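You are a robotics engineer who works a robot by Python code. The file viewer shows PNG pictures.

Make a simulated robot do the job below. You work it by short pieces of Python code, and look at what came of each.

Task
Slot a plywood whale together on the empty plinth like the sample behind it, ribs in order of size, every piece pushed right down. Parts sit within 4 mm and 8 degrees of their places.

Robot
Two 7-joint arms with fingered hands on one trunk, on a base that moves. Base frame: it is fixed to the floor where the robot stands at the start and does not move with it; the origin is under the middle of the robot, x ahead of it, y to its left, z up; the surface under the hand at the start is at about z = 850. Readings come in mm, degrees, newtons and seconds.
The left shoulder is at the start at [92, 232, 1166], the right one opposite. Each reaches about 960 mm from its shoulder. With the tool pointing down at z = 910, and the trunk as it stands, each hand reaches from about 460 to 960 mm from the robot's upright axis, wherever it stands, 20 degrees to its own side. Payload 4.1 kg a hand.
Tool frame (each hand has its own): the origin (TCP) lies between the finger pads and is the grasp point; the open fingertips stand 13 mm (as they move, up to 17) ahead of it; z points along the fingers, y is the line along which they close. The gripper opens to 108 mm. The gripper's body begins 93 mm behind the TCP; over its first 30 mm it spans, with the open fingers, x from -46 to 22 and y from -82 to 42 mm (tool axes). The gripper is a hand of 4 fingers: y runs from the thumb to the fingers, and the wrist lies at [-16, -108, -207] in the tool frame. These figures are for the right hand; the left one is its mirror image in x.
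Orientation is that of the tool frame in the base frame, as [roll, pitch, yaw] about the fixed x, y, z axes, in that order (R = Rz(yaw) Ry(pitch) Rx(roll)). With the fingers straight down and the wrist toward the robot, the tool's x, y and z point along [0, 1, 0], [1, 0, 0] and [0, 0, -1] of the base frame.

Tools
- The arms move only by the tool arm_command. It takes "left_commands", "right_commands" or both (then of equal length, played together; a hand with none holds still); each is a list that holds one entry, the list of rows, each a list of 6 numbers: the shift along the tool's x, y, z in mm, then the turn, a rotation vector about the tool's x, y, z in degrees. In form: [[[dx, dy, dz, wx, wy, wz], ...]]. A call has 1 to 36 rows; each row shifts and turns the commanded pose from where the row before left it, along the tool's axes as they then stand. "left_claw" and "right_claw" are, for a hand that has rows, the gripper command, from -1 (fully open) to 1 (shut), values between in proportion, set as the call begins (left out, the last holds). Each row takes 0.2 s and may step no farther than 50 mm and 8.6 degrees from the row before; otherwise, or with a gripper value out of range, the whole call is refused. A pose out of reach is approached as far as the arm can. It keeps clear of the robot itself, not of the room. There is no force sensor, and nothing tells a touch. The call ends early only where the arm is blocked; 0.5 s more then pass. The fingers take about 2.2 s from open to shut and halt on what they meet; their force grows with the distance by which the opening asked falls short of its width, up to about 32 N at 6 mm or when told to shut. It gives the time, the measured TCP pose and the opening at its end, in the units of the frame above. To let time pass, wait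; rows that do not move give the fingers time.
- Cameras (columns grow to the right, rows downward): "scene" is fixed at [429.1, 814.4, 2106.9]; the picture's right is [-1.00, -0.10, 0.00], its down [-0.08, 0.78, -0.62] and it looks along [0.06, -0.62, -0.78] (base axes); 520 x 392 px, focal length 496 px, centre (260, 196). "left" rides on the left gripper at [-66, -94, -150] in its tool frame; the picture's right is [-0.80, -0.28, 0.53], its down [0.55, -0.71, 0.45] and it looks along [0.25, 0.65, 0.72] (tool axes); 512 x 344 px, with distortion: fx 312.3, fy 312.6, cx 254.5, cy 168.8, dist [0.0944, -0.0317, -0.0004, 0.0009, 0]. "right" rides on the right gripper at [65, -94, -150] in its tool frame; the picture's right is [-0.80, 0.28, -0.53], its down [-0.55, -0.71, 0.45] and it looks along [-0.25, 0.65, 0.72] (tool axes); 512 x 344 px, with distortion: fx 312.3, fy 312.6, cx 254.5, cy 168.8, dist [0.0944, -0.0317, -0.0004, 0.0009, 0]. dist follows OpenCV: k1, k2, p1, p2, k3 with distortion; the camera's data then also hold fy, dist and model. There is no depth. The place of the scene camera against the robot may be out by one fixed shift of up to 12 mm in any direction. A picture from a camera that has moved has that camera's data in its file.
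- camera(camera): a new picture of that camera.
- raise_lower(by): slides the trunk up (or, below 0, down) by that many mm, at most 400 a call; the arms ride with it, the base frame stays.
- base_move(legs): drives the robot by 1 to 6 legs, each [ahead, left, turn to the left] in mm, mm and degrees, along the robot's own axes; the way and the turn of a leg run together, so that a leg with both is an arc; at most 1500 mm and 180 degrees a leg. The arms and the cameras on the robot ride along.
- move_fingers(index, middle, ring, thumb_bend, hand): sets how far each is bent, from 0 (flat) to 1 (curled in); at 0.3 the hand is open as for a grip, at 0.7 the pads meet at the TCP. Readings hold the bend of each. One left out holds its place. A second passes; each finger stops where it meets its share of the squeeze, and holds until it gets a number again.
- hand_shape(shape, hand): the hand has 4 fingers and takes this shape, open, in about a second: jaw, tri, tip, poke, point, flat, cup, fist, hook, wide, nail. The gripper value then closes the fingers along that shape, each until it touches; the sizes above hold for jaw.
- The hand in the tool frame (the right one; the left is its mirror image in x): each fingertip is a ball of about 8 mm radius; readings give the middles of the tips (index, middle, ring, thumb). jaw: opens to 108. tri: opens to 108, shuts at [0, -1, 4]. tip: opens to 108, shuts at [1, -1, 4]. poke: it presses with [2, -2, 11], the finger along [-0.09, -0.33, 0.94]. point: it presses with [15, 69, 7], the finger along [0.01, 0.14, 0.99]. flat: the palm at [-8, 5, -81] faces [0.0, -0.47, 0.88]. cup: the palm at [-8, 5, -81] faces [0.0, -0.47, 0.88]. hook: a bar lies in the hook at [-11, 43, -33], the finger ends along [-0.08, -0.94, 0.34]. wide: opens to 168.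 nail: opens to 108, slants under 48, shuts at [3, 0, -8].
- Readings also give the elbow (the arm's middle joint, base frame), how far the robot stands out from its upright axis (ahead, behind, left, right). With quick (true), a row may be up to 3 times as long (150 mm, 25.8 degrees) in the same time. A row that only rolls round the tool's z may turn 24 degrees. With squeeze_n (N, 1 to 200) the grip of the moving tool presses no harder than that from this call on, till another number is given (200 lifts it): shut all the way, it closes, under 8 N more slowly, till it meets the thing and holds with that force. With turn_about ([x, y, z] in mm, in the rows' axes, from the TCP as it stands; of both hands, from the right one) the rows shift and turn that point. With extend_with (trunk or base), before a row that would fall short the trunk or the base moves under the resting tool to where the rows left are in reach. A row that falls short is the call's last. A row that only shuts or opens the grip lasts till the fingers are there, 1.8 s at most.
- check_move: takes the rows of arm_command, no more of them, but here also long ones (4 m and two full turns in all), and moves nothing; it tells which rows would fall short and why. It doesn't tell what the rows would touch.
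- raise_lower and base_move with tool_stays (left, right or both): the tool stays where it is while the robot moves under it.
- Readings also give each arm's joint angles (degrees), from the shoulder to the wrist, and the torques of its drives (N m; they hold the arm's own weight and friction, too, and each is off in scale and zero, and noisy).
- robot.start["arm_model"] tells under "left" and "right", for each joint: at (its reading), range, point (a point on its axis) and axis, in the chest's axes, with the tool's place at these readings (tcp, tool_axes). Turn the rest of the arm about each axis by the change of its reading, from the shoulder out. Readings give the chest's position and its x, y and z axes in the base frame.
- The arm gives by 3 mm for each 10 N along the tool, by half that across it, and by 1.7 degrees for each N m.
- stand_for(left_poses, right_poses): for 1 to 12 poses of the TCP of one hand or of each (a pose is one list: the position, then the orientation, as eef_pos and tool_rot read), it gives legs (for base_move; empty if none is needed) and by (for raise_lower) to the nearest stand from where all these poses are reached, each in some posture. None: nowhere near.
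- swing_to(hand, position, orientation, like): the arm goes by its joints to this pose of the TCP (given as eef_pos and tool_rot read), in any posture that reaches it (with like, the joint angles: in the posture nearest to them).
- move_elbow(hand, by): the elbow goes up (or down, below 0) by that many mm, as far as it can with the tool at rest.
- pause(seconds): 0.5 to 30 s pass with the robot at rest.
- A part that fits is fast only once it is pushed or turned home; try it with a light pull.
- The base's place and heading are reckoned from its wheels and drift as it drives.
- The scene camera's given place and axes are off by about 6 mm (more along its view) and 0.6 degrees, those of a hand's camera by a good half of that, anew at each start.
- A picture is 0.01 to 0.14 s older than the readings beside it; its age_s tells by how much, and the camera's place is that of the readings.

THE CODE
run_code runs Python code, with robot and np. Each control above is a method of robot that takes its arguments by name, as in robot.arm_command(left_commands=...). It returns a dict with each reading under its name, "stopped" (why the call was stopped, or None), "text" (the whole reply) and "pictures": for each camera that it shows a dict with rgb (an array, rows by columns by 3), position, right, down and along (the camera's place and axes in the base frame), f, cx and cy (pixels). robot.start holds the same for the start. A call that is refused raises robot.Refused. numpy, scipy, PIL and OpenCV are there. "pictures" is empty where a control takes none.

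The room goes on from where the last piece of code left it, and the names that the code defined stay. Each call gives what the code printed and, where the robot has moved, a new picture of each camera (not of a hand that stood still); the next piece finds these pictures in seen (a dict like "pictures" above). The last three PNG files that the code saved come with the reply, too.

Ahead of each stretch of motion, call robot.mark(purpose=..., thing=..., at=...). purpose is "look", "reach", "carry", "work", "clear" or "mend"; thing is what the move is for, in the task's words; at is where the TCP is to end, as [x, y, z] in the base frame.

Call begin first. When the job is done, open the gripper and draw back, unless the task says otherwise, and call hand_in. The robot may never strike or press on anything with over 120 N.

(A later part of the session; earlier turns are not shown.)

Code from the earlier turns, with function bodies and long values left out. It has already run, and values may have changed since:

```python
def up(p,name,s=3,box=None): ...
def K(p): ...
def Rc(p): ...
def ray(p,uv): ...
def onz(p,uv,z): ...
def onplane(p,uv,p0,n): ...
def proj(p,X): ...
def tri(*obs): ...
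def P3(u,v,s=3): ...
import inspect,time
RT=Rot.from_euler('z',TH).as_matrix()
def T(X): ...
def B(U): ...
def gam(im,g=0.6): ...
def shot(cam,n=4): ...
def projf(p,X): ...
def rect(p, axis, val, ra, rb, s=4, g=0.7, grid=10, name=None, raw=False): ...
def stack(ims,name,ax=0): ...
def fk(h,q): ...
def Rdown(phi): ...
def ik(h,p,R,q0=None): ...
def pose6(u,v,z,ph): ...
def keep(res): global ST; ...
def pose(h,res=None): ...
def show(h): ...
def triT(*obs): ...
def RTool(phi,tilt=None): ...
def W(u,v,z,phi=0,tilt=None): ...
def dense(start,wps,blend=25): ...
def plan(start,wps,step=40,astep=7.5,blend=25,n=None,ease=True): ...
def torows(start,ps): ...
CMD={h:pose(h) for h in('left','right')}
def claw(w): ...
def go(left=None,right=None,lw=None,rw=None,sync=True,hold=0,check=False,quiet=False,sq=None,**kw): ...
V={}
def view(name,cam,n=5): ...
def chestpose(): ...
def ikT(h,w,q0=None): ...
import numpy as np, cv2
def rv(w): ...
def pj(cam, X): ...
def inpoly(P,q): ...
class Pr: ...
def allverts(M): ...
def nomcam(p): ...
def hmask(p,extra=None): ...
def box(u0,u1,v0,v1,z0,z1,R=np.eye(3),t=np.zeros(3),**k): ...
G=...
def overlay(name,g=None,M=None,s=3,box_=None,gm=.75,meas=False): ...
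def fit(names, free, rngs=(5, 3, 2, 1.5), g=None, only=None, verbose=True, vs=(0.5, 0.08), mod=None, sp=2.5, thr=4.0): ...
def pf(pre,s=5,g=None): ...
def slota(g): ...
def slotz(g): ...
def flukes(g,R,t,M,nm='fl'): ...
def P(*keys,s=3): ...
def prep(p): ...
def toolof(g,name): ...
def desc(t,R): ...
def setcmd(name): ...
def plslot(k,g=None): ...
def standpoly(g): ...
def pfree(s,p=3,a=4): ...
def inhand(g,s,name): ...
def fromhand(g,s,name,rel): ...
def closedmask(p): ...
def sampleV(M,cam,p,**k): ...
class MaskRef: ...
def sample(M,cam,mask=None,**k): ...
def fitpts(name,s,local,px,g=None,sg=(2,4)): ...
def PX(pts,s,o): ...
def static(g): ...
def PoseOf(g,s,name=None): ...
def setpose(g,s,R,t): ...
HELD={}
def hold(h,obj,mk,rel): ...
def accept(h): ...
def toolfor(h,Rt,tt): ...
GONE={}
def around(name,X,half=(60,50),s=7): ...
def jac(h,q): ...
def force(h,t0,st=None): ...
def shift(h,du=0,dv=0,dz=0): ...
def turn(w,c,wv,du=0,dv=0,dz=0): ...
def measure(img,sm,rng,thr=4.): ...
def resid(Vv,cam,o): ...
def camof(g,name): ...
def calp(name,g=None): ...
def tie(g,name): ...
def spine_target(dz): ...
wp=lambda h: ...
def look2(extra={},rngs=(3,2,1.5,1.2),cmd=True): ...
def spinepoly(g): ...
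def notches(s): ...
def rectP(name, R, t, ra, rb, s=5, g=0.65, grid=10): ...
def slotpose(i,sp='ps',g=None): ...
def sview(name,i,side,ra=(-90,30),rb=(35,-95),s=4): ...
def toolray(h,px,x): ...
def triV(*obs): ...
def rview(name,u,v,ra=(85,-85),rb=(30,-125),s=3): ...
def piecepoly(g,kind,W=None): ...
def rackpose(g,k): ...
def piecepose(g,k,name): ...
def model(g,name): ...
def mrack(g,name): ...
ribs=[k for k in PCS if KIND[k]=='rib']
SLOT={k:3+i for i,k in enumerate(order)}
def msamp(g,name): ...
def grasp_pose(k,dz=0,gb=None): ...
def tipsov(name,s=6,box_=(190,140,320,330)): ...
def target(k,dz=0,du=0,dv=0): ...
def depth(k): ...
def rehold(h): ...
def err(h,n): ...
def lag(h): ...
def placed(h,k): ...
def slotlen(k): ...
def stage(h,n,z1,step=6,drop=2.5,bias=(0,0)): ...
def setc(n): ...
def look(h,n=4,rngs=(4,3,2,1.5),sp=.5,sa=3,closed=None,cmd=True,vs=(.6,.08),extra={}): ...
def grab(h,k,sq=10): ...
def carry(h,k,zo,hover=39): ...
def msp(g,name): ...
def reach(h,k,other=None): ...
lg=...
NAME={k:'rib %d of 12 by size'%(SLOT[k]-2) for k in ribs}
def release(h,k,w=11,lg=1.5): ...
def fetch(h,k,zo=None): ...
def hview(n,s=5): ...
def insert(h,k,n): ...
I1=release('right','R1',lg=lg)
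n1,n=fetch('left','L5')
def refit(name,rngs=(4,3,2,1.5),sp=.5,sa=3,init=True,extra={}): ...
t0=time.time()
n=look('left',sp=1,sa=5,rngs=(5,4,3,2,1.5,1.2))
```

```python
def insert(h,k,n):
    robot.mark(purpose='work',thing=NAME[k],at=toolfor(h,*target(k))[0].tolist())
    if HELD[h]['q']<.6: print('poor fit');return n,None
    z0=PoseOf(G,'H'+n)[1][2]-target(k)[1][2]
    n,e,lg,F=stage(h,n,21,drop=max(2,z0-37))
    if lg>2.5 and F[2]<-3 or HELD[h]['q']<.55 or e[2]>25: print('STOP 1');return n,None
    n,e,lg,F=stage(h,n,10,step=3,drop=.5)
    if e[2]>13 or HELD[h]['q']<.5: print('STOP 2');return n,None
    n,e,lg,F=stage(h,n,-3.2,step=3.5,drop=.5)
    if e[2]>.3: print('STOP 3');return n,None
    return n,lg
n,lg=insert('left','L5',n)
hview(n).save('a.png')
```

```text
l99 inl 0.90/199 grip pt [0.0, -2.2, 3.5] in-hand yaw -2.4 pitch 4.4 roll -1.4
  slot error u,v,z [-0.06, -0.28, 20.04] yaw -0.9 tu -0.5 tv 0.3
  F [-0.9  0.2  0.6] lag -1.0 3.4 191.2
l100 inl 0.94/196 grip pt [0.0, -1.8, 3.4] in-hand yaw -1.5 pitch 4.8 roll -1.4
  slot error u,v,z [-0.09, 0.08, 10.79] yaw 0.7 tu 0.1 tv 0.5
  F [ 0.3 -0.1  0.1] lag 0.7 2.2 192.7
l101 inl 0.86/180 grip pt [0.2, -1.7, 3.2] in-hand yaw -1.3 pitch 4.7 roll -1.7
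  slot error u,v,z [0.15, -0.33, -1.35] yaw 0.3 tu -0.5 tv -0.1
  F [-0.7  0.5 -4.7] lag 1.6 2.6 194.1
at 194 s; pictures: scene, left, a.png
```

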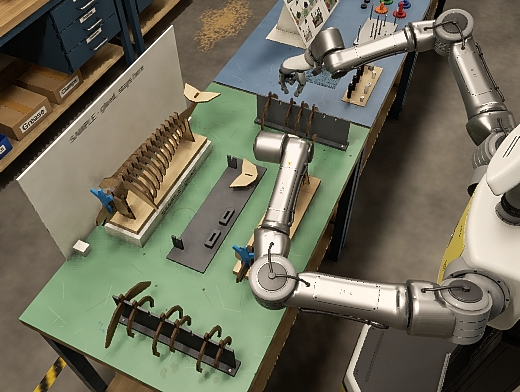

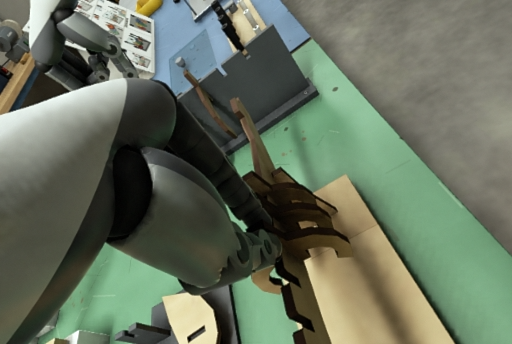

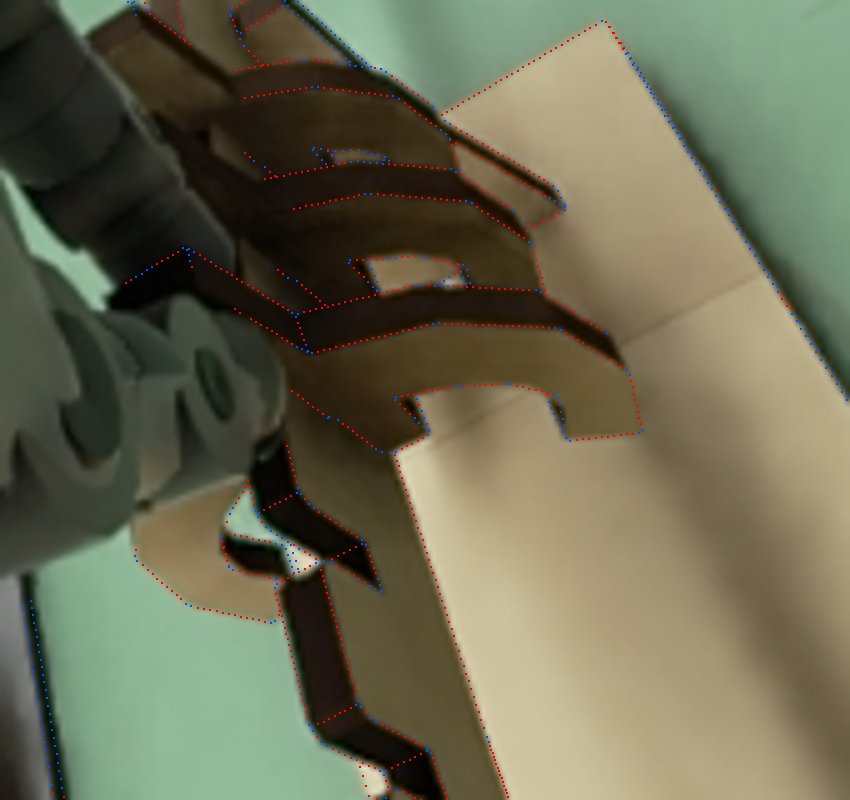

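```python
def reach(h,k):
    g=grasp_pose(k,85)
    if h=='left':
        p=T(CMD[h][0]);q=T(g[0]);f=(290-p[1])/(q[1]-p[1]);m=p+(q-p)*f
        return [W(m[0],m[1],1105,-89*(1-f)),grasp_pose(k,100),grasp_pose(k,32)]
    return [g,grasp_pose(k,32)]
def fetch(h,k,sq=7):
    robot.mark(purpose='reach',thing=NAME[k],at=grasp_pose(k)[0].tolist())
    n=look(h,n=3)
    n0=grab(h,k,sq)
    if ST[h+'_fingertips'][0][1]-ST[h+'_fingertips'][3][1]<14.5: print('EMPTY?');return None
    robot.mark(purpose='carry',thing=NAME[k],at=toolfor(h,*target(k))[0].tolist())
    D=depth(k);zo=(1052 if h=='left' else 1030)+D;hv=42 if D<70 else D-8
    p,R=CMD[h];rel=HELD[h]['rel'];Ro=RT.T@R@rel[0];to=T(p+R@rel[1])
    w0=[toolfor(h,Ro,to+[0,0,22]),toolfor(h,Ro,np.r_[to[:2],zo+18])]
    Q=rv([PITCH[h],0,0]);c=np.array([0,-1.5,3.5]);hold(h,k,'pc'+k,(Q@rel[0],Q@(rel[1]-c)+c))
    Rt,tt=target(k)
    go(**{h:[w0[0]]},step=14,quiet=True,ease=False)
    go(**{h:[w0[1],toolfor(h,Rt,np.r_[tt[:2],zo+18]),toolfor(h,Rt,tt+[0,0,hv])]},blend=22,quiet=True)
    n=look(h,sp=1,sa=5,rngs=(5,4,3,2,1.5,1.2));err(h,n)
    if hv>50 and HELD[h]['q']>.6: n,e,lg,F=stage(h,n,39,step=12,drop=6)
    return n
PITCH={'left':3.5,'right':1.}
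I1=release('left','L5',lg=lg)
robot.mark(purpose='reach',thing=NAME['L0'],at=grasp_pose('L0')[0].tolist())
go(left=reach('left','L0'),blend=40,quiet=True)
n=fetch('left','L0')
stack([I1,hview(n,4)],'a.png',1)
```

```text
released 4.4 [-1.4, 8.2, 5.0] [0.4, -13.1, 3.5]
  seat L5 [0.2, -0.1, -0.8] yaw,tu,tv [-0.3, 0.1, 0.1]
  seat R1 [0.1, 0.0, -1.0] yaw,tu,tv [0.3, -0.1, 0.1]
  spine dv -0.2
[-1.6, 9.0, 4.4] [-1.1, -9.1, 2.8] 3.6 203.4
tool-piece [-1.6  1.2 21.5]
l105 inl 0.93/208 grip pt [0.2, -2.8, 3.8] in-hand yaw -1.3 pitch 1.3 roll 0.1
  slot error u,v,z [-4.14, -0.12, 38.01] yaw -1.4 tu -0.2 tv -2.0
at 210 s; pictures: scene, left, a.png
```

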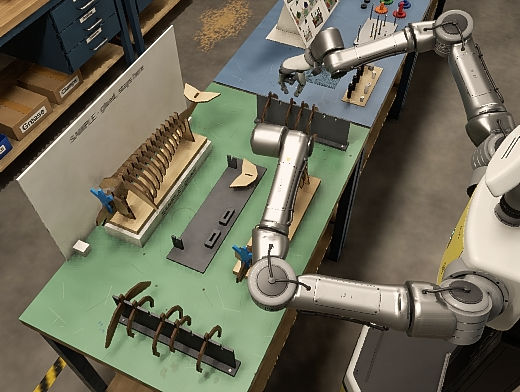

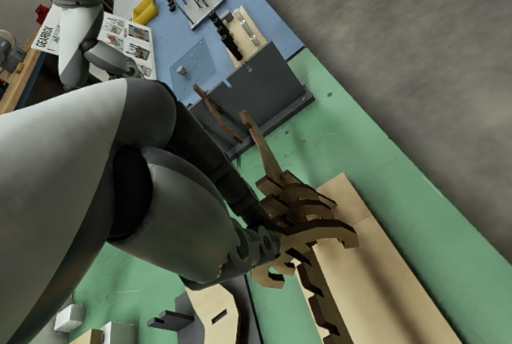

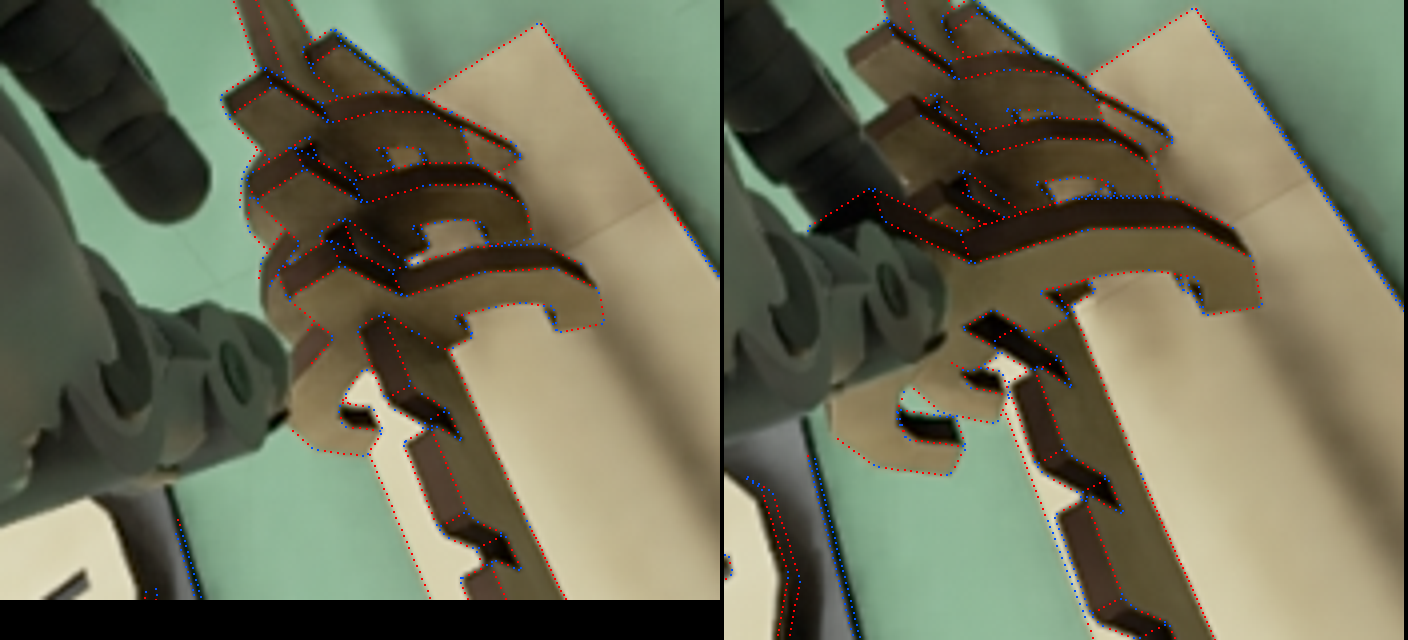

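```python
n,lg=insert('left','L0',n)
if lg is not None:
    I=release('left','L0',lg=lg)
    print(type(I))
    try: I.save('o.png')
    except Exception as e:
        from PIL import Image
        Image.fromarray(np.asarray(I)).save('o.png')
```

```text
l106 inl 0.88/217 grip pt [-0.1, -2.2, 3.3] in-hand yaw -0.6 pitch 1.5 roll -0.1
  slot error u,v,z [-0.24, 0.84, 23.9] yaw 0.5 tu -0.4 tv -0.1
  F [-0.1  0.3  0.4] lag 2.7 3.2 211.2
l107 inl 0.94/208 grip pt [-0.0, -2.1, 3.4] in-hand yaw -0.7 pitch 1.4 roll 0.2
  slot error u,v,z [0.25, 0.23, 9.92] yaw -0.1 tu 0.2 tv 0.2
  F [ 0.2 -0.2 -0.4] lag -0.2 3.2 213.1
l108 inl 0.91/206 grip pt [0.0, -1.9, 3.3] in-hand yaw -0.6 pitch 1.6 roll -0.4
  slot error u,v,z [0.13, -0.09, -0.98] yaw 0.1 tu -0.5 tv -0.0
  F [-0.4 -0.1 -3.3] lag 2.0 3.2 214.8
released 6.9 [-1.4, 10.8, 4.9] [-0.5, -11.4, 2.4]
  seat L0 [0.1, -0.1, -1.0] yaw,tu,tv [-0.6, -0.1, -0.1]
  seat L5 [0.3, 0.0, -1.0] yaw,tu,tv [0.1, -0.0, 0.2]
  spine dv -0.1
<class 'PIL.Image.Image'>
at 217 s; pictures: scene, left, o.png
```

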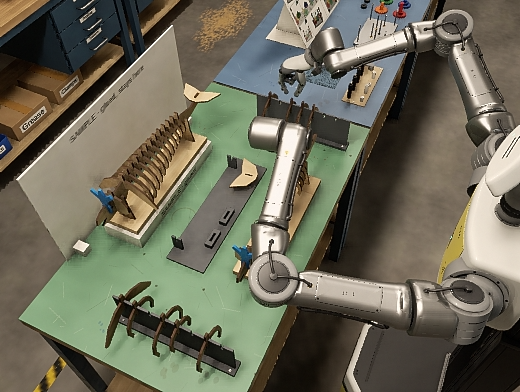

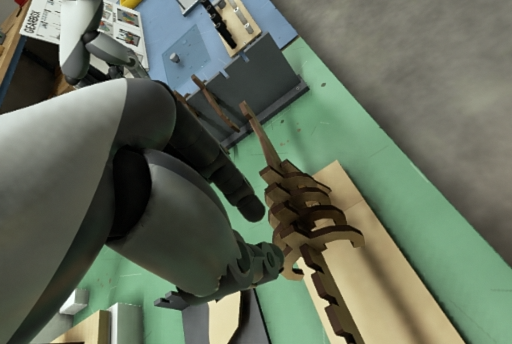

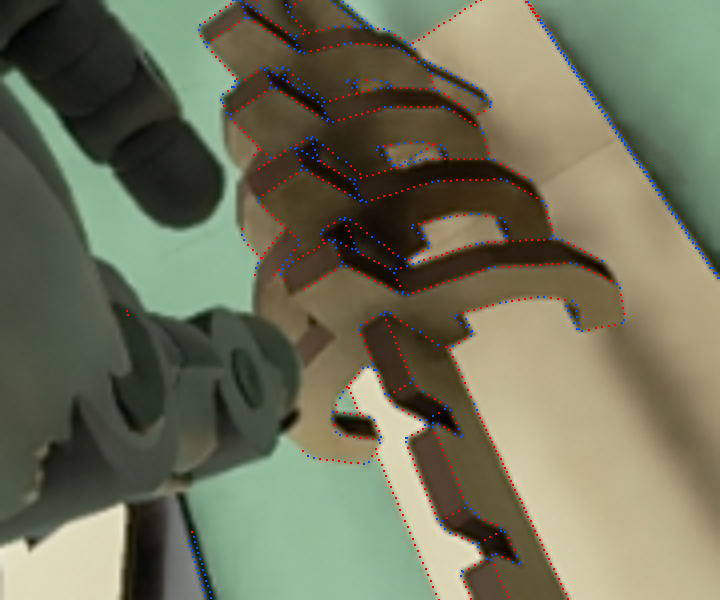

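```python
def toreach(h,k):
    robot.mark(purpose='reach',thing=NAME[k],at=grasp_pose(k)[0].tolist()); go(**{h:reach(h,k)},blend=40,quiet=True)
toreach('left','L3')
n=fetch('right','R4')
print(n,HELD['right']['q'])
```

```text
[0.8, 7.3, 4.9] [0.5, -10.4, 3.3] 2.8 223.8
tool-piece [ 0.3 -0.2 21.8]
r112 inl 0.94/245 grip pt [0.2, -2.7, 3.5] in-hand yaw 1.6 pitch 3.3 roll 0.7
  slot error u,v,z [-1.9, -2.17, 61.01] yaw 1.6 tu -0.7 tv -2.7
r113 inl 0.93/243 grip pt [0.1, -2.0, 3.4] in-hand yaw 1.6 pitch 3.5 roll 0.7
  slot error u,v,z [0.4, 0.28, 40.17] yaw -0.0 tu -0.0 tv -0.0
  F [-0.3  0.6  0.5] lag 1.0 2.6 230.3
r113 0.934156378600823
at 230 s; pictures: scene, right, left
```

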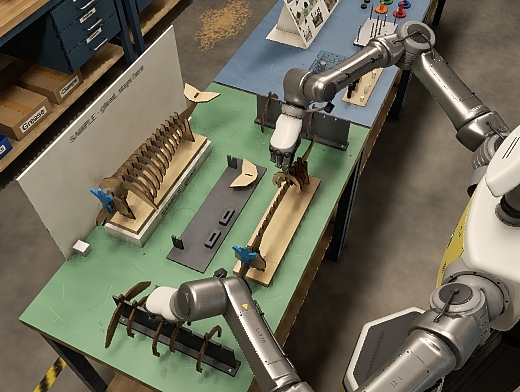

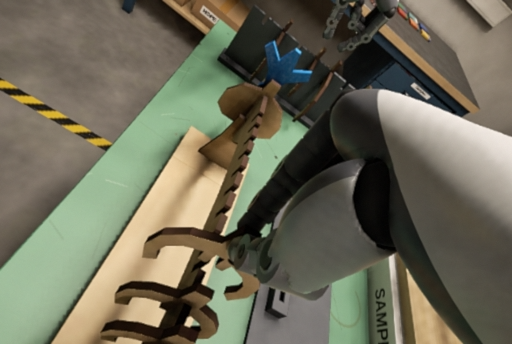

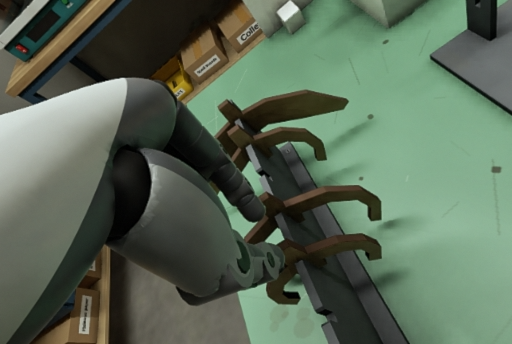

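```python
n,lg=insert('right','R4',n)
if lg is not None:
    I=release('right','R4',lg=lg); I.save('o.png')
```

```text
r114 inl 0.92/242 grip pt [0.0, -2.0, 3.5] in-hand yaw 1.6 pitch 3.8 roll 0.7
  slot error u,v,z [-0.31, 0.28, 22.02] yaw -0.0 tu -0.0 tv -0.3
  F [ 0.5  0.5 -0.9] lag 1.0 2.6 231.5
r115 inl 0.93/209 grip pt [0.1, -2.0, 3.5] in-hand yaw 1.6 pitch 3.0 roll 1.4
  slot error u,v,z [-0.25, -0.16, 10.29] yaw -0.1 tu -0.7 tv 0.8
  F [-0.4 -0.3 -0.5] lag 0.3 2.6 233.0
r116 inl 0.93/195 grip pt [-0.0, -1.8, 3.1] in-hand yaw 1.6 pitch 3.5 roll 0.9
  slot error u,v,z [-0.16, -0.11, -1.13] yaw 0.0 tu 0.4 tv -0.4
  F [-0.3 -0.6 -2.4] lag 1.7 2.9 234.6
released 5.7 [1.5, 9.0, 5.1] [0.7, -12.0, 1.9]
  seat R4 [-0.1, -0.1, -1.1] yaw,tu,tv [0.0, -0.1, 0.1]
  seat L0 [0.1, 0.1, -1.2] yaw,tu,tv [0.0, -0.1, 0.0]
  spine dv 0.1
at 237 s; pictures: scene, right, o.png
```

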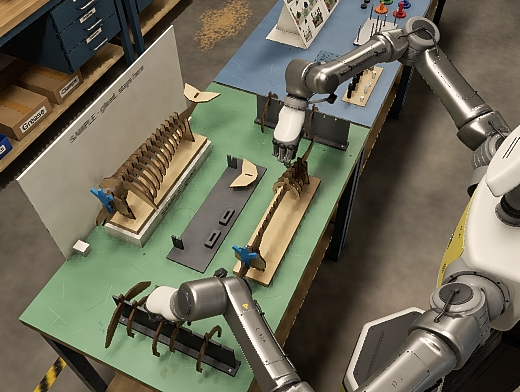

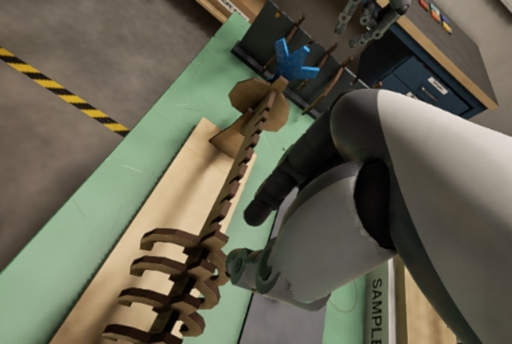

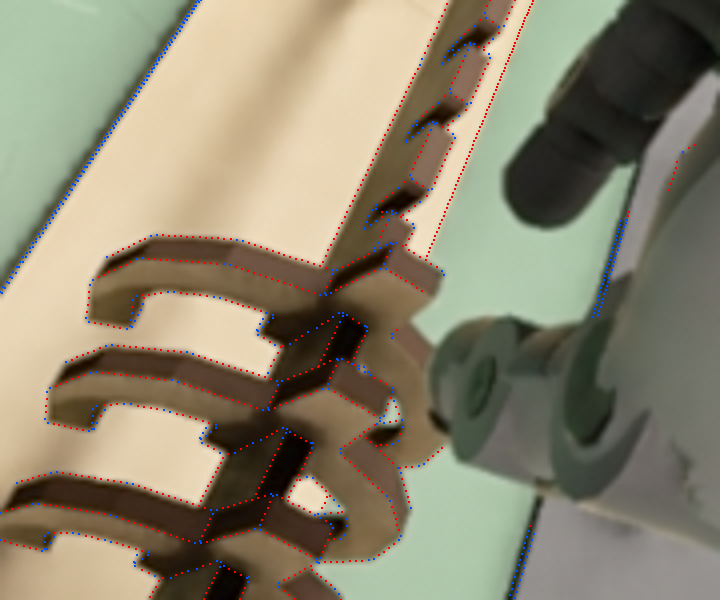

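```python
toreach('right','R2')
n=fetch('left','L3')
print(n,HELD['left']['q'])
```

```text
[-0.9, 8.0, 5.1] [-0.4, -9.6, 3.6] 1.0 243.2
tool-piece [ 0.2 -0.9 21.3]
l120 inl 0.94/244 grip pt [-0.4, -2.1, 3.5] in-hand yaw -2.5 pitch 2.7 roll -0.5
  slot error u,v,z [-0.17, -3.99, 70.87] yaw -2.6 tu -0.5 tv -0.3
l121 inl 0.86/259 grip pt [-0.2, -2.2, 3.2] in-hand yaw -2.5 pitch 2.7 roll -0.5
  slot error u,v,z [-1.19, 2.84, 38.77] yaw -0.0 tu -0.1 tv -0.5
  F [-0.1 -0.8 -0.7] lag -0.5 0.9 250.2
l121 0.861003861003861
at 250 s; pictures: scene, right, left
```

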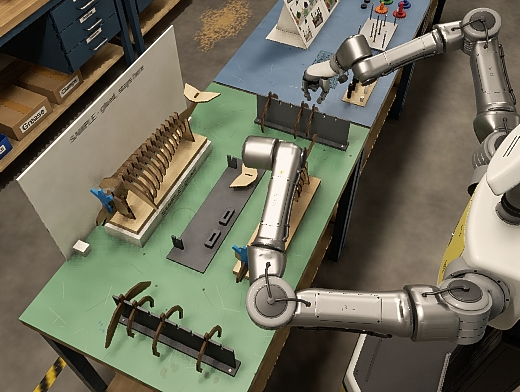

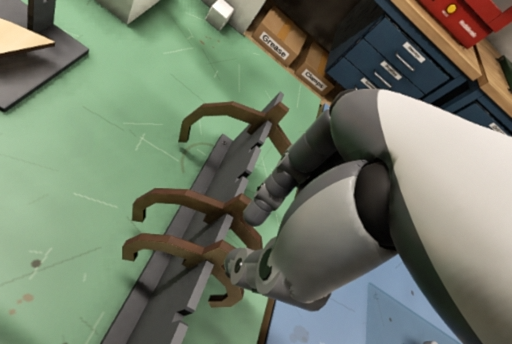

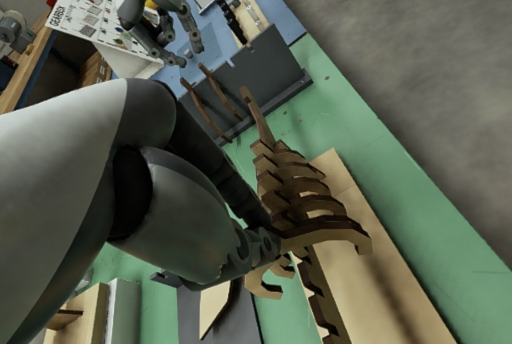

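```python
n,lg=insert('left','L3',n)
if lg is not None:
    I=release('left','L3',lg=lg); I.save('o.png')
```

```text
l122 inl 0.92/260 grip pt [-0.0, -2.1, 3.4] in-hand yaw -2.7 pitch 2.7 roll -1.0
  slot error u,v,z [-0.39, 0.91, 19.75] yaw -0.2 tu -0.3 tv 0.1
  F [0.4 0.5 0.7] lag -1.3 0.9 251.5
l123 inl 0.94/242 grip pt [0.0, -1.9, 3.6] in-hand yaw -2.7 pitch 3.3 roll -0.3
  slot error u,v,z [0.16, 0.22, 11.25] yaw 0.1 tu 0.5 tv 0.7
  F [-0.3 -0.2 -0.5] lag 1.4 0.9 252.7
l124 inl 0.92/252 grip pt [0.1, -1.6, 3.2] in-hand yaw -2.6 pitch 3.2 roll -0.9
  slot error u,v,z [0.05, 0.49, -0.63] yaw 0.2 tu -0.3 tv -0.1
  F [-0.5  0.7 -3.9] lag 2.2 0.8 254.3
released 4.0 [-2.0, 8.4, 5.2] [-1.6, -12.3, 2.8]
  seat L3 [0.2, -0.2, -0.8] yaw,tu,tv [-0.0, 0.1, 0.1]
  seat R4 [-0.1, -0.1, -0.8] yaw,tu,tv [-0.0, 0.0, 0.0]
  spine dv -0.2
at 257 s; pictures: scene, left, o.png
```

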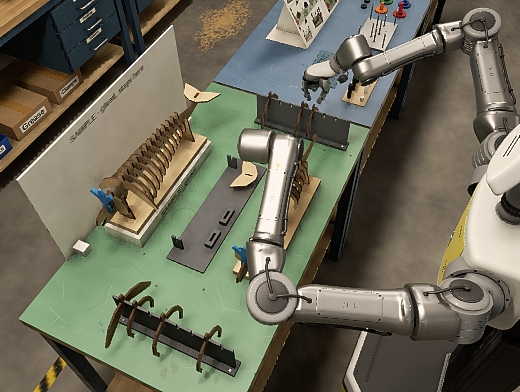

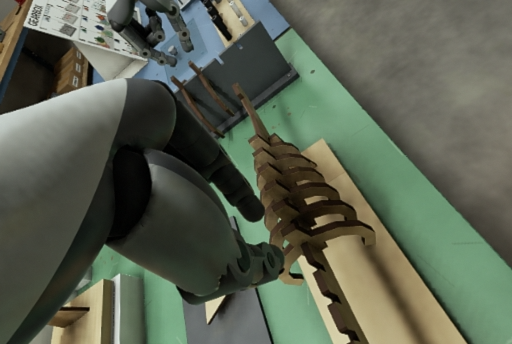

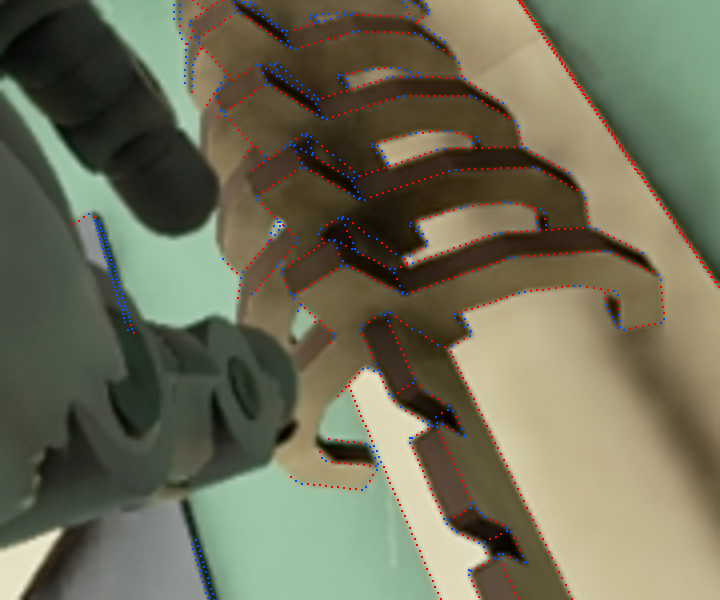

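```python
toreach('left','L6')
n=fetch('right','R2')
print(n,HELD['right']['q'])
```

```text
[2.2, 7.2, 4.5] [0.8, -10.9, 2.8] 2.4 263.2
tool-piece [ 1.4  1.4 20.9]
r128 inl 0.91/304 grip pt [0.5, -2.6, 6.0] in-hand yaw 2.5 pitch 4.9 roll -0.1
  slot error u,v,z [-0.67, -3.69, 74.19] yaw 2.8 tu -0.0 tv -4.0
r129 inl 0.91/305 grip pt [-0.1, -1.7, 4.1] in-hand yaw 2.4 pitch 5.1 roll -0.1
  slot error u,v,z [0.46, -1.31, 38.48] yaw -0.2 tu -0.0 tv -0.2
  F [ 0.6  1.8 -1.1] lag 0.1 0.7 270.2
r129 0.9081967213114754
at 270 s; pictures: scene, right, left
```

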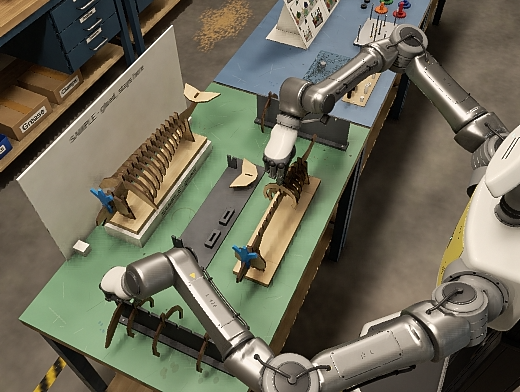

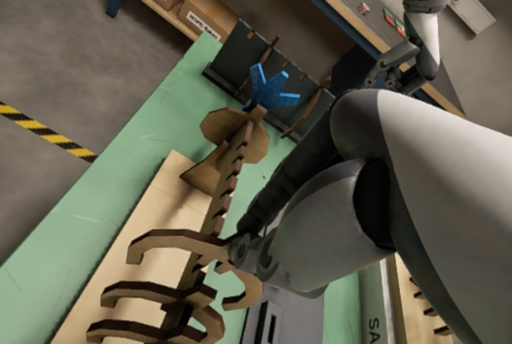

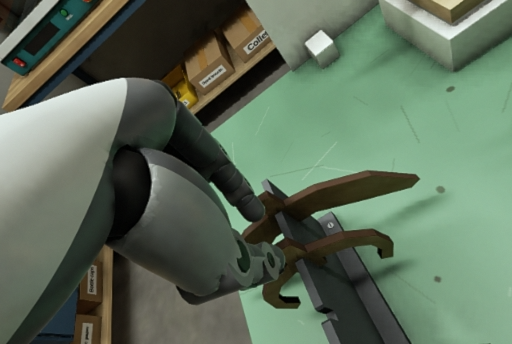

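```python
n,lg=insert('right','R2',n)
if lg is not None:
    I=release('right','R2',lg=lg); I.save('o.png')
```

```text
r130 inl 0.89/288 grip pt [-0.1, -1.9, 3.6] in-hand yaw 2.4 pitch 5.2 roll -0.1
  slot error u,v,z [-0.23, 0.58, 21.41] yaw -0.2 tu -0.0 tv 0.2
  F [-0.1 -0.5  0.1] lag 0.5 0.7 271.1
r131 inl 0.79/259 grip pt [-0.9, -0.6, 1.6] in-hand yaw 2.0 pitch 6.2 roll -3.4
  slot error u,v,z [0.95, 0.83, 11.28] yaw -0.6 tu 3.0 tv -1.2
  F [-0.6 -0.5  1.7] lag -0.7 0.7 272.9
r132 inl 0.86/239 grip pt [-0.4, -1.7, 2.8] in-hand yaw 1.7 pitch 8.2 roll -2.0
  slot error u,v,z [0.21, -0.07, -1.23] yaw -0.1 tu -1.0 tv -2.1
  F [ 0.7  0.8 -5.3] lag 1.2 0.6 274.5
released 11.5 [0.2, 12.1, 3.8] [0.3, -13.7, 2.4]
  seat R2 [0.0, -0.1, -0.9] yaw,tu,tv [-0.1, 0.0, -0.1]
  seat L3 [0.1, -0.0, -0.9] yaw,tu,tv [-0.1, -0.1, -0.0]
  spine dv 0.1
at 278 s; pictures: scene, right, o.png
```

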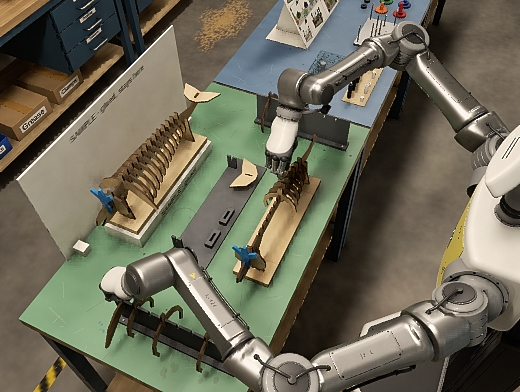

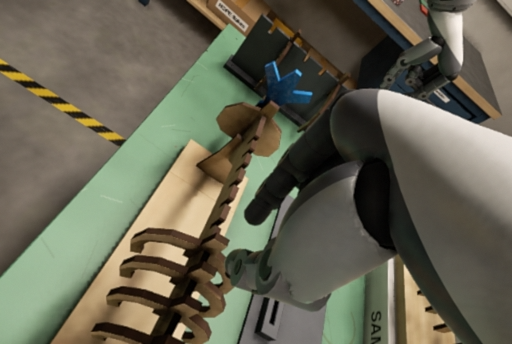

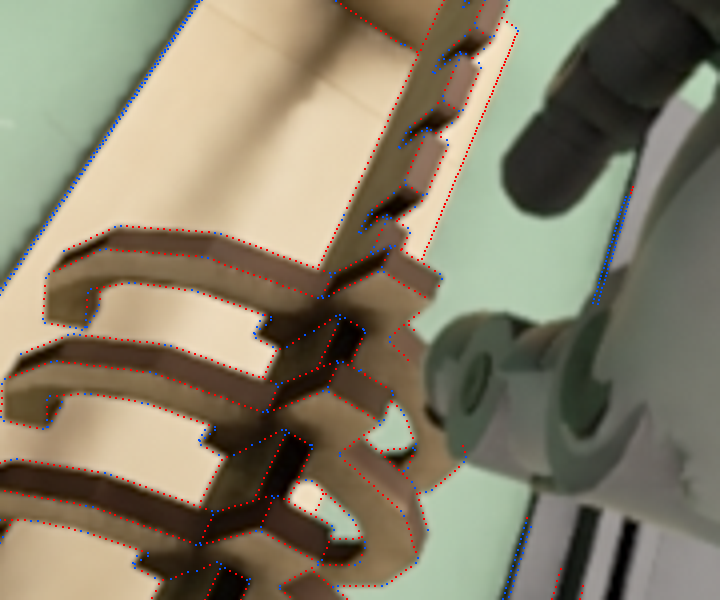

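```python
toreach('right','R3')
n=fetch('left','L6')
print(n,HELD['left']['q'])
```

```text
[-2.0, 6.2, 3.9] [-1.1, -10.4, 3.0] 1.9 285.0
tool-piece [ 0.4 -1.4 19.8]
l136 inl 0.91/285 grip pt [-0.5, -1.8, 3.1] in-hand yaw -0.4 pitch 2.2 roll -0.4
  slot error u,v,z [-4.92, -1.82, 85.22] yaw -0.3 tu -0.1 tv -1.6
l137 inl 0.92/292 grip pt [-0.0, -2.2, 3.4] in-hand yaw -2.0 pitch 1.5 roll 0.3
  slot error u,v,z [1.36, -0.67, 39.78] yaw -2.0 tu 0.4 tv -0.9
  F [ 0.4 -0.3  0.2] lag 0.7 2.8 292.9
l137 0.9212328767123288
at 293 s; pictures: scene, right, left
```

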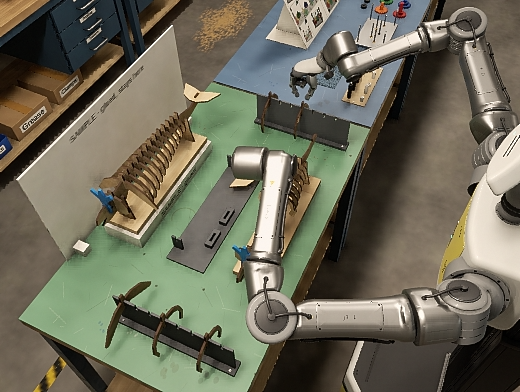

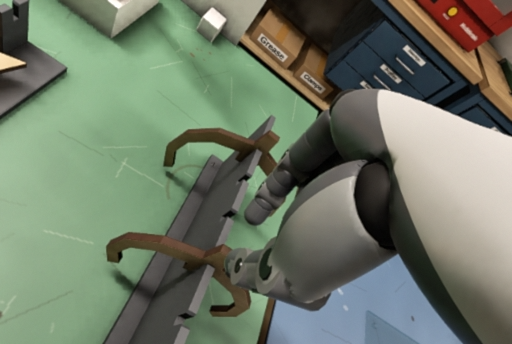

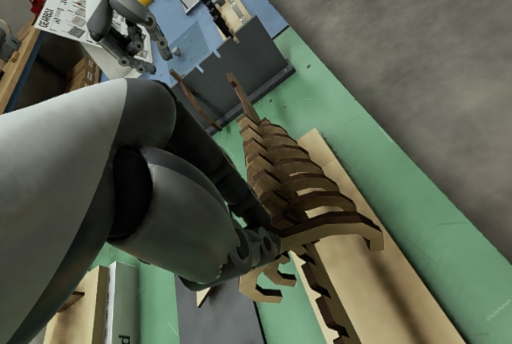

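```python
n,lg=insert('left','L6',n)
if lg is not None:
    I=release('left','L6',lg=lg); I.save('o.png')
```

```text
l138 inl 0.87/301 grip pt [-0.1, -2.0, 3.6] in-hand yaw -1.9 pitch 0.8 roll 0.1
  slot error u,v,z [0.35, 0.64, 20.19] yaw 0.2 tu -0.3 tv -0.6
  F [-0.5  0.8  0.7] lag -0.8 1.8 294.4
l139 inl 0.91/294 grip pt [0.2, -1.8, 3.3] in-hand yaw -0.8 pitch 3.0 roll 1.7
  slot error u,v,z [0.3, 0.38, 11.69] yaw 1.3 tu 1.6 tv 2.0
  F [ 0.2 -0.7 -0.3] lag 1.6 2.3 296.1
l140 inl 0.90/310 grip pt [0.1, -2.0, 3.3] in-hand yaw -2.8 pitch 3.2 roll 1.2
  slot error u,v,z [-0.06, 0.34, -0.77] yaw -2.0 tu -0.2 tv 0.4
  F [-0.1 -0.1 -4.4] lag 2.2 1.7 298.0
released 7.3 [-1.8, 10.4, 5.8] [0.1, -13.0, 3.4]
  seat L6 [-0.0, -0.2, -0.9] yaw,tu,tv [-0.0, 0.0, 0.1]
  seat R2 [-0.0, -0.1, -0.8] yaw,tu,tv [-0.1, 0.0, 0.1]
  spine dv -0.3
at 300 s; pictures: scene, left, o.png
```

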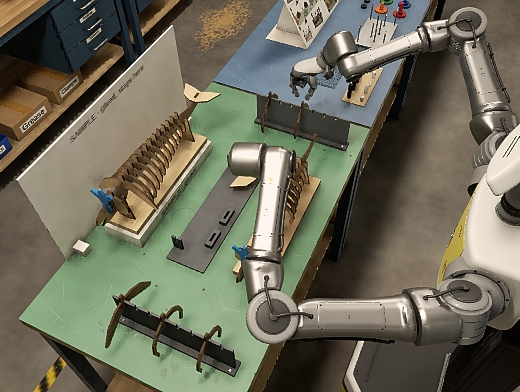

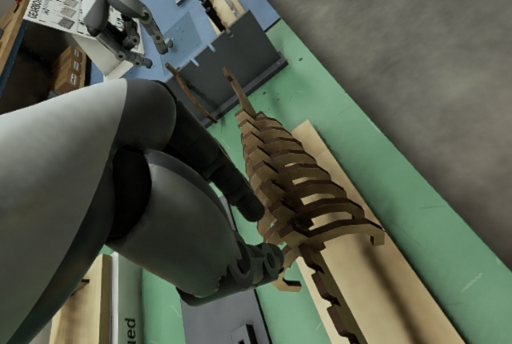

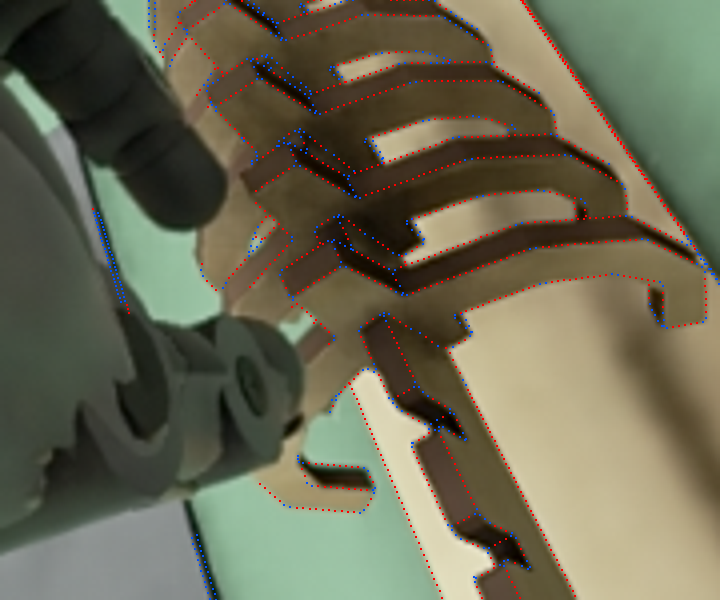

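```python
toreach('left','L1')
n=fetch('left','L1')
print(n,HELD['left']['q'])
```

```text
[-2.8, 7.0, 4.9] [-1.1, -11.2, 3.1] 1.8 306.7
tool-piece [ 2.2  2.  21.9]
l144 inl 0.92/319 grip pt [-0.1, -1.5, 3.4] in-hand yaw -1.8 pitch 2.3 roll -0.5
  slot error u,v,z [0.2, 0.63, 88.12] yaw -1.4 tu -0.5 tv -1.4
l145 inl 0.92/342 grip pt [0.0, -2.0, 3.6] in-hand yaw -1.8 pitch 2.4 roll -0.6
  slot error u,v,z [-2.17, 1.05, 41.79] yaw -0.1 tu 0.0 tv 0.5
  F [-0.6  1.4  1.6] lag 2.9 0.4 314.5
l145 0.9210526315789473
at 315 s; pictures: scene, left
```

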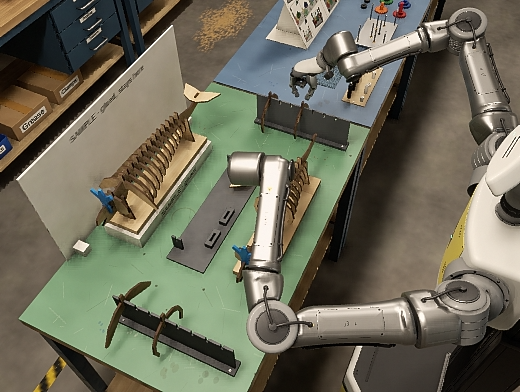

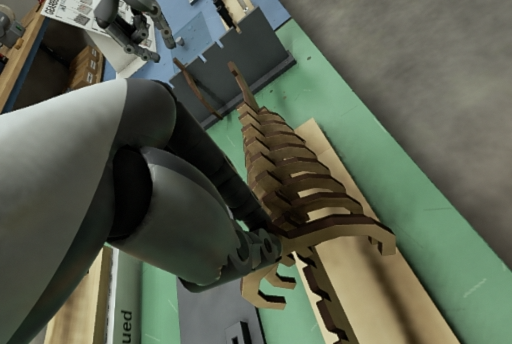

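```python
n,lg=insert('left','L1',n)
if lg is not None:
    I=release('left','L1',lg=lg); I.save('o.png')
```

```text
l146 inl 0.89/341 grip pt [0.0, -1.8, 3.5] in-hand yaw -2.0 pitch 6.1 roll -0.3
  slot error u,v,z [0.12, 2.94, 20.24] yaw -0.3 tu 0.2 tv 3.8
  F [ 0.4 -1.6 -1.3] lag -0.8 0.2 316.2
l147 inl 0.90/337 grip pt [-0.0, -2.0, 3.6] in-hand yaw -2.1 pitch 6.2 roll -0.1
  slot error u,v,z [0.19, 0.1, 8.44] yaw 0.1 tu 0.4 tv -0.0
  F [-0.4  0.6  0.9] lag -1.5 0.2 317.9
l148 inl 0.89/359 grip pt [0.1, -1.7, 3.1] in-hand yaw -2.1 pitch 6.6 roll -0.2
  slot error u,v,z [0.08, 0.14, -0.6] yaw 0.1 tu -0.3 tv 0.1
  F [-0.7 -0.7 -4.2] lag 2.2 0.8 319.4
released 4.9 [-1.4, 9.1, 4.4] [0.1, -13.7, 2.9]
  seat L1 [0.1, -0.1, -0.8] yaw,tu,tv [-0.2, -0.0, 0.1]
  seat L6 [-0.1, 0.3, -0.8] yaw,tu,tv [-0.3, -0.2, -0.2]
  spine dv -0.1
at 322 s; pictures: scene, left, o.png
```

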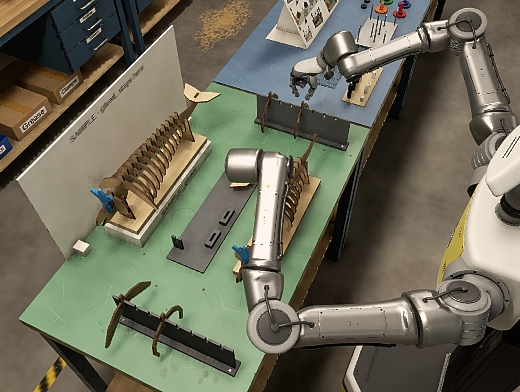

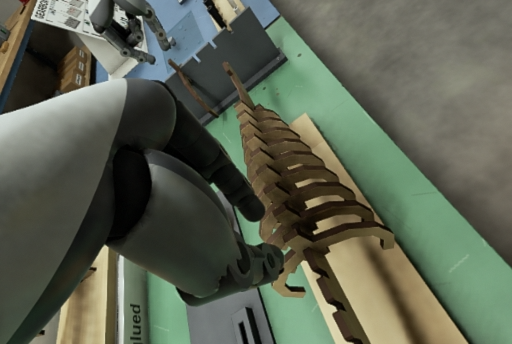

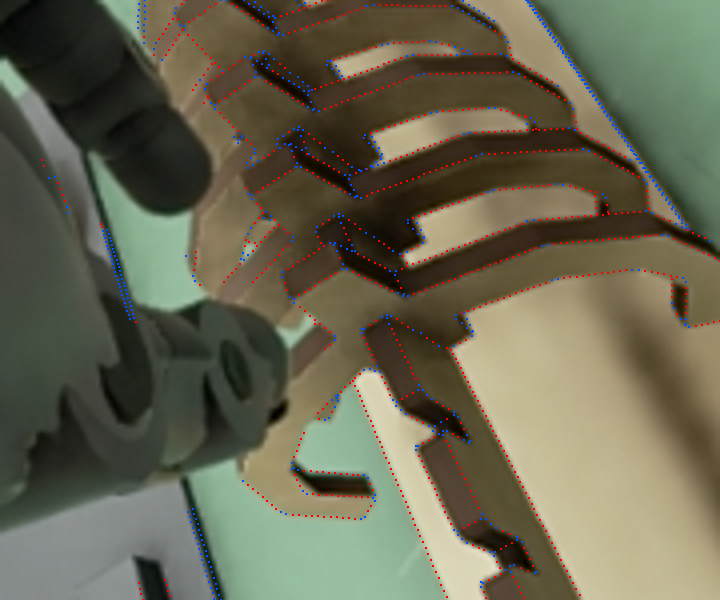

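```python
toreach('left','L4')
n=fetch('right','R3')
print(n,HELD['right']['q'])
```

```text
[2.1, 8.2, 4.1] [0.5, -10.0, 3.1] 5.9 327.9
tool-piece [ 1.4 -2.6 22. ]
r152 inl 0.75/367 grip pt [0.9, -2.0, 5.0] in-hand yaw 3.6 pitch 5.3 roll 2.5
  slot error u,v,z [-1.46, -7.71, 90.32] yaw 3.4 tu -2.4 tv -4.3
r153 inl 0.86/358 grip pt [-0.1, -1.6, 4.8] in-hand yaw 3.0 pitch 5.4 roll 3.3
  slot error u,v,z [0.73, 0.39, 37.19] yaw -0.3 tu -1.1 tv -0.5
  F [-0.6  0.4  0.6] lag -0.5 2.0 335.9
r153 0.8603351955307262
at 336 s; pictures: scene, right, left
```

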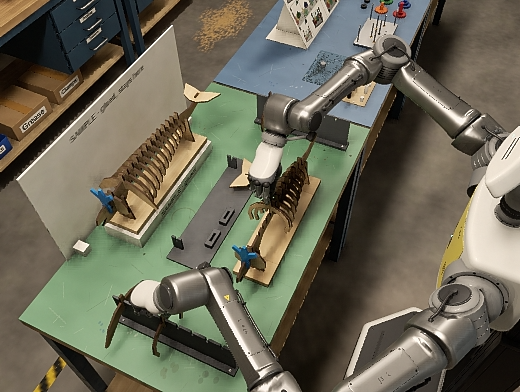

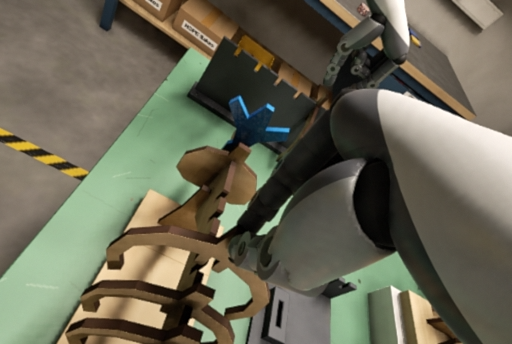

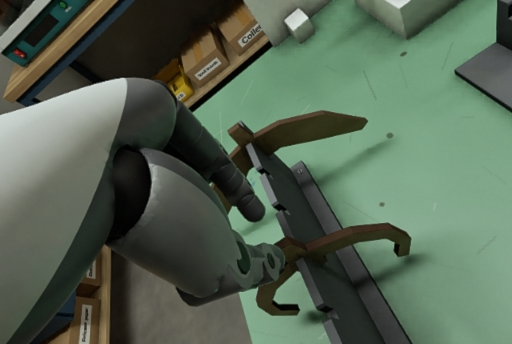

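```python
n,lg=insert('right','R3',n)
if lg is not None:
    I=release('right','R3',lg=lg); I.save('o.png')
```

```text
r154 inl 0.88/334 grip pt [-0.3, -1.7, 4.3] in-hand yaw 2.9 pitch 6.3 roll 3.5
  slot error u,v,z [1.03, -0.59, 21.9] yaw -0.3 tu -0.2 tv -0.6
  F [-0.8 -0.6  0.4] lag 1.7 2.8 337.0
r155 inl 0.86/304 grip pt [-0.3, -2.1, 3.7] in-hand yaw 1.8 pitch 7.7 roll 2.6
  slot error u,v,z [0.16, -0.4, 7.77] yaw -1.3 tu 1.1 tv -1.6
  F [ 0.8  1.1 -0.2] lag -2.0 4.2 338.7
r156 inl 0.87/290 grip pt [-0.0, -1.5, 3.3] in-hand yaw 1.5 pitch 8.7 roll 2.5
  slot error u,v,z [0.23, -0.18, -0.78] yaw -0.2 tu 0.1 tv -0.6
  F [-0.8  0.5 -3.5] lag 2.2 3.2 340.3
released 7.9 [1.5, 9.4, 5.6] [0.9, -12.0, 1.5]
  seat R3 [0.3, -0.1, -0.9] yaw,tu,tv [-0.0, -0.0, -0.1]
  seat L1 [0.2, -0.1, -0.9] yaw,tu,tv [-0.0, -0.1, -0.1]
  spine dv -0.1
at 343 s; pictures: scene, right, o.png
```

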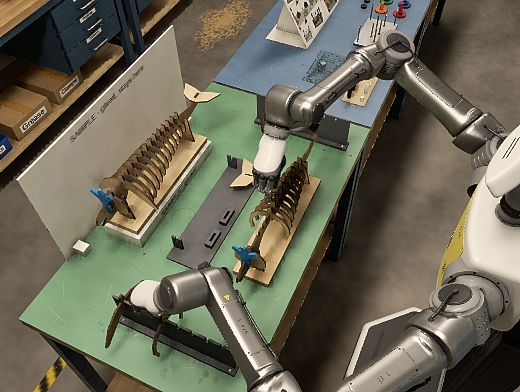

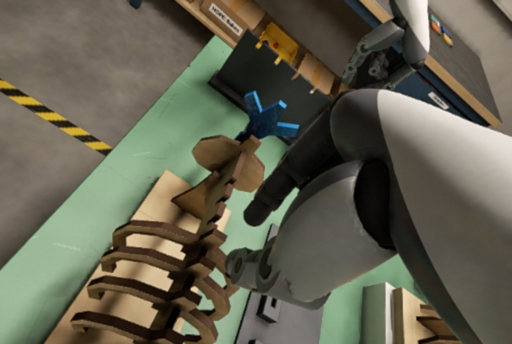

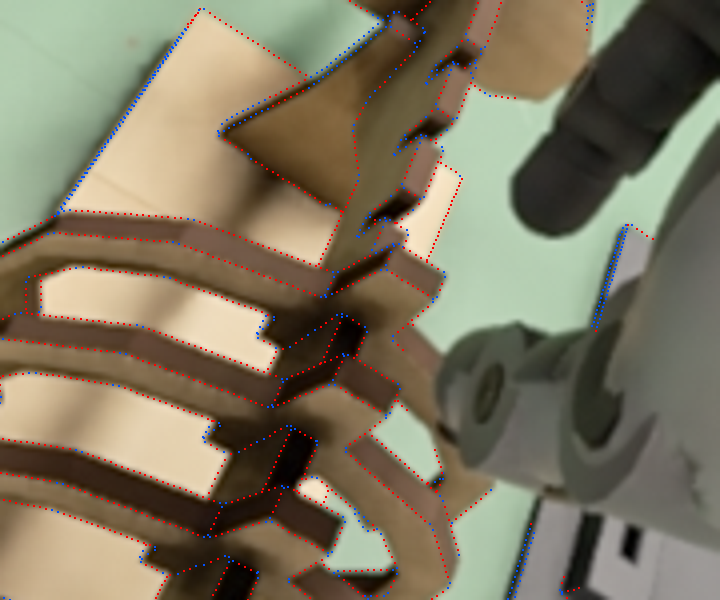

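```python
toreach('right','R6')
n=fetch('left','L4')
print(n,HELD['left']['q'])
for i in range(0,6): print(i,np.round(slotpose(i)[1],1))
```

```text
[-1.9, 6.0, 4.8] [-0.7, -11.5, 3.5] 2.7 349.3
tool-piece [ 1.5 -0.1 20.2]
l160 inl 0.90/396 grip pt [-0.4, -2.0, 3.0] in-hand yaw -1.6 pitch 4.6 roll -0.4
  slot error u,v,z [-1.58, 1.15, 100.58] yaw -1.2 tu -0.4 tv 1.5
l161 inl 0.87/391 grip pt [-0.0, -1.9, 3.7] in-hand yaw -1.5 pitch 4.8 roll -0.4
  slot error u,v,z [2.02, 1.01, 39.34] yaw 0.2 tu -0.2 tv 0.2
  F [-0.2  0.4 -0.3] lag 0.6 2.5 357.1
l161 0.8721227621483376
0 [459.  324.1 991.5]
1 [459.3 296.  996.3]
2 [ 460.   241.7 1005.7]
3 [ 460.3  217.7 1007.9]
4 [ 460.6  193.6 1009.9]
5 [ 460.9  169.6 1011.3]
at 357 s; pictures: scene, right, left
```

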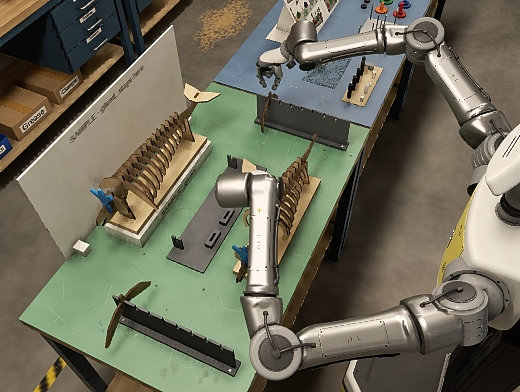

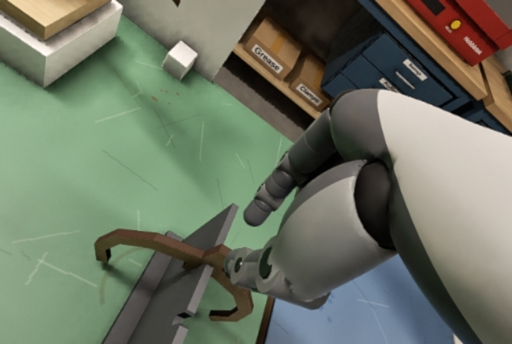

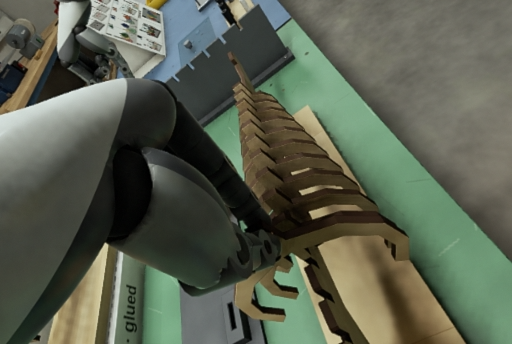

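```python
n,lg=insert('left','L4',n)
if lg is not None:
    I=release('left','L4',lg=lg); I.save('o.png')
```

```text
l162 inl 0.90/411 grip pt [-0.1, -2.0, 3.4] in-hand yaw -1.5 pitch 5.1 roll -0.5
  slot error u,v,z [-0.7, 0.23, 20.87] yaw 0.1 tu 0.0 tv -0.2
  F [-0.9  0.8  1. ] lag -0.2 2.5 358.6
l163 inl 0.91/390 grip pt [-0.1, -2.0, 3.4] in-hand yaw -3.0 pitch 5.1 roll 0.1
  slot error u,v,z [0.04, 0.2, 11.26] yaw -1.8 tu 0.7 tv -0.2
  F [ 0.6 -1.4 -0.9] lag 1.1 3.5 360.0
l164 inl 0.88/404 grip pt [0.1, -1.8, 2.8] in-hand yaw -3.2 pitch 5.0 roll -0.2
  slot error u,v,z [-0.0, -0.12, -0.63] yaw 0.2 tu -0.4 tv -0.0
  F [-0.  -0.5 -7.7] lag 1.9 3.5 361.4
released 7.0 [-1.9, 7.7, 4.0] [0.2, -13.0, 2.7]
  seat L4 [0.0, -0.1, -1.0] yaw,tu,tv [-0.0, -0.0, 0.0]
  seat R3 [0.2, 0.0, -0.9] yaw,tu,tv [-0.2, -0.1, 0.0]
  spine dv -0.1
at 363 s; pictures: scene, left, o.png
```

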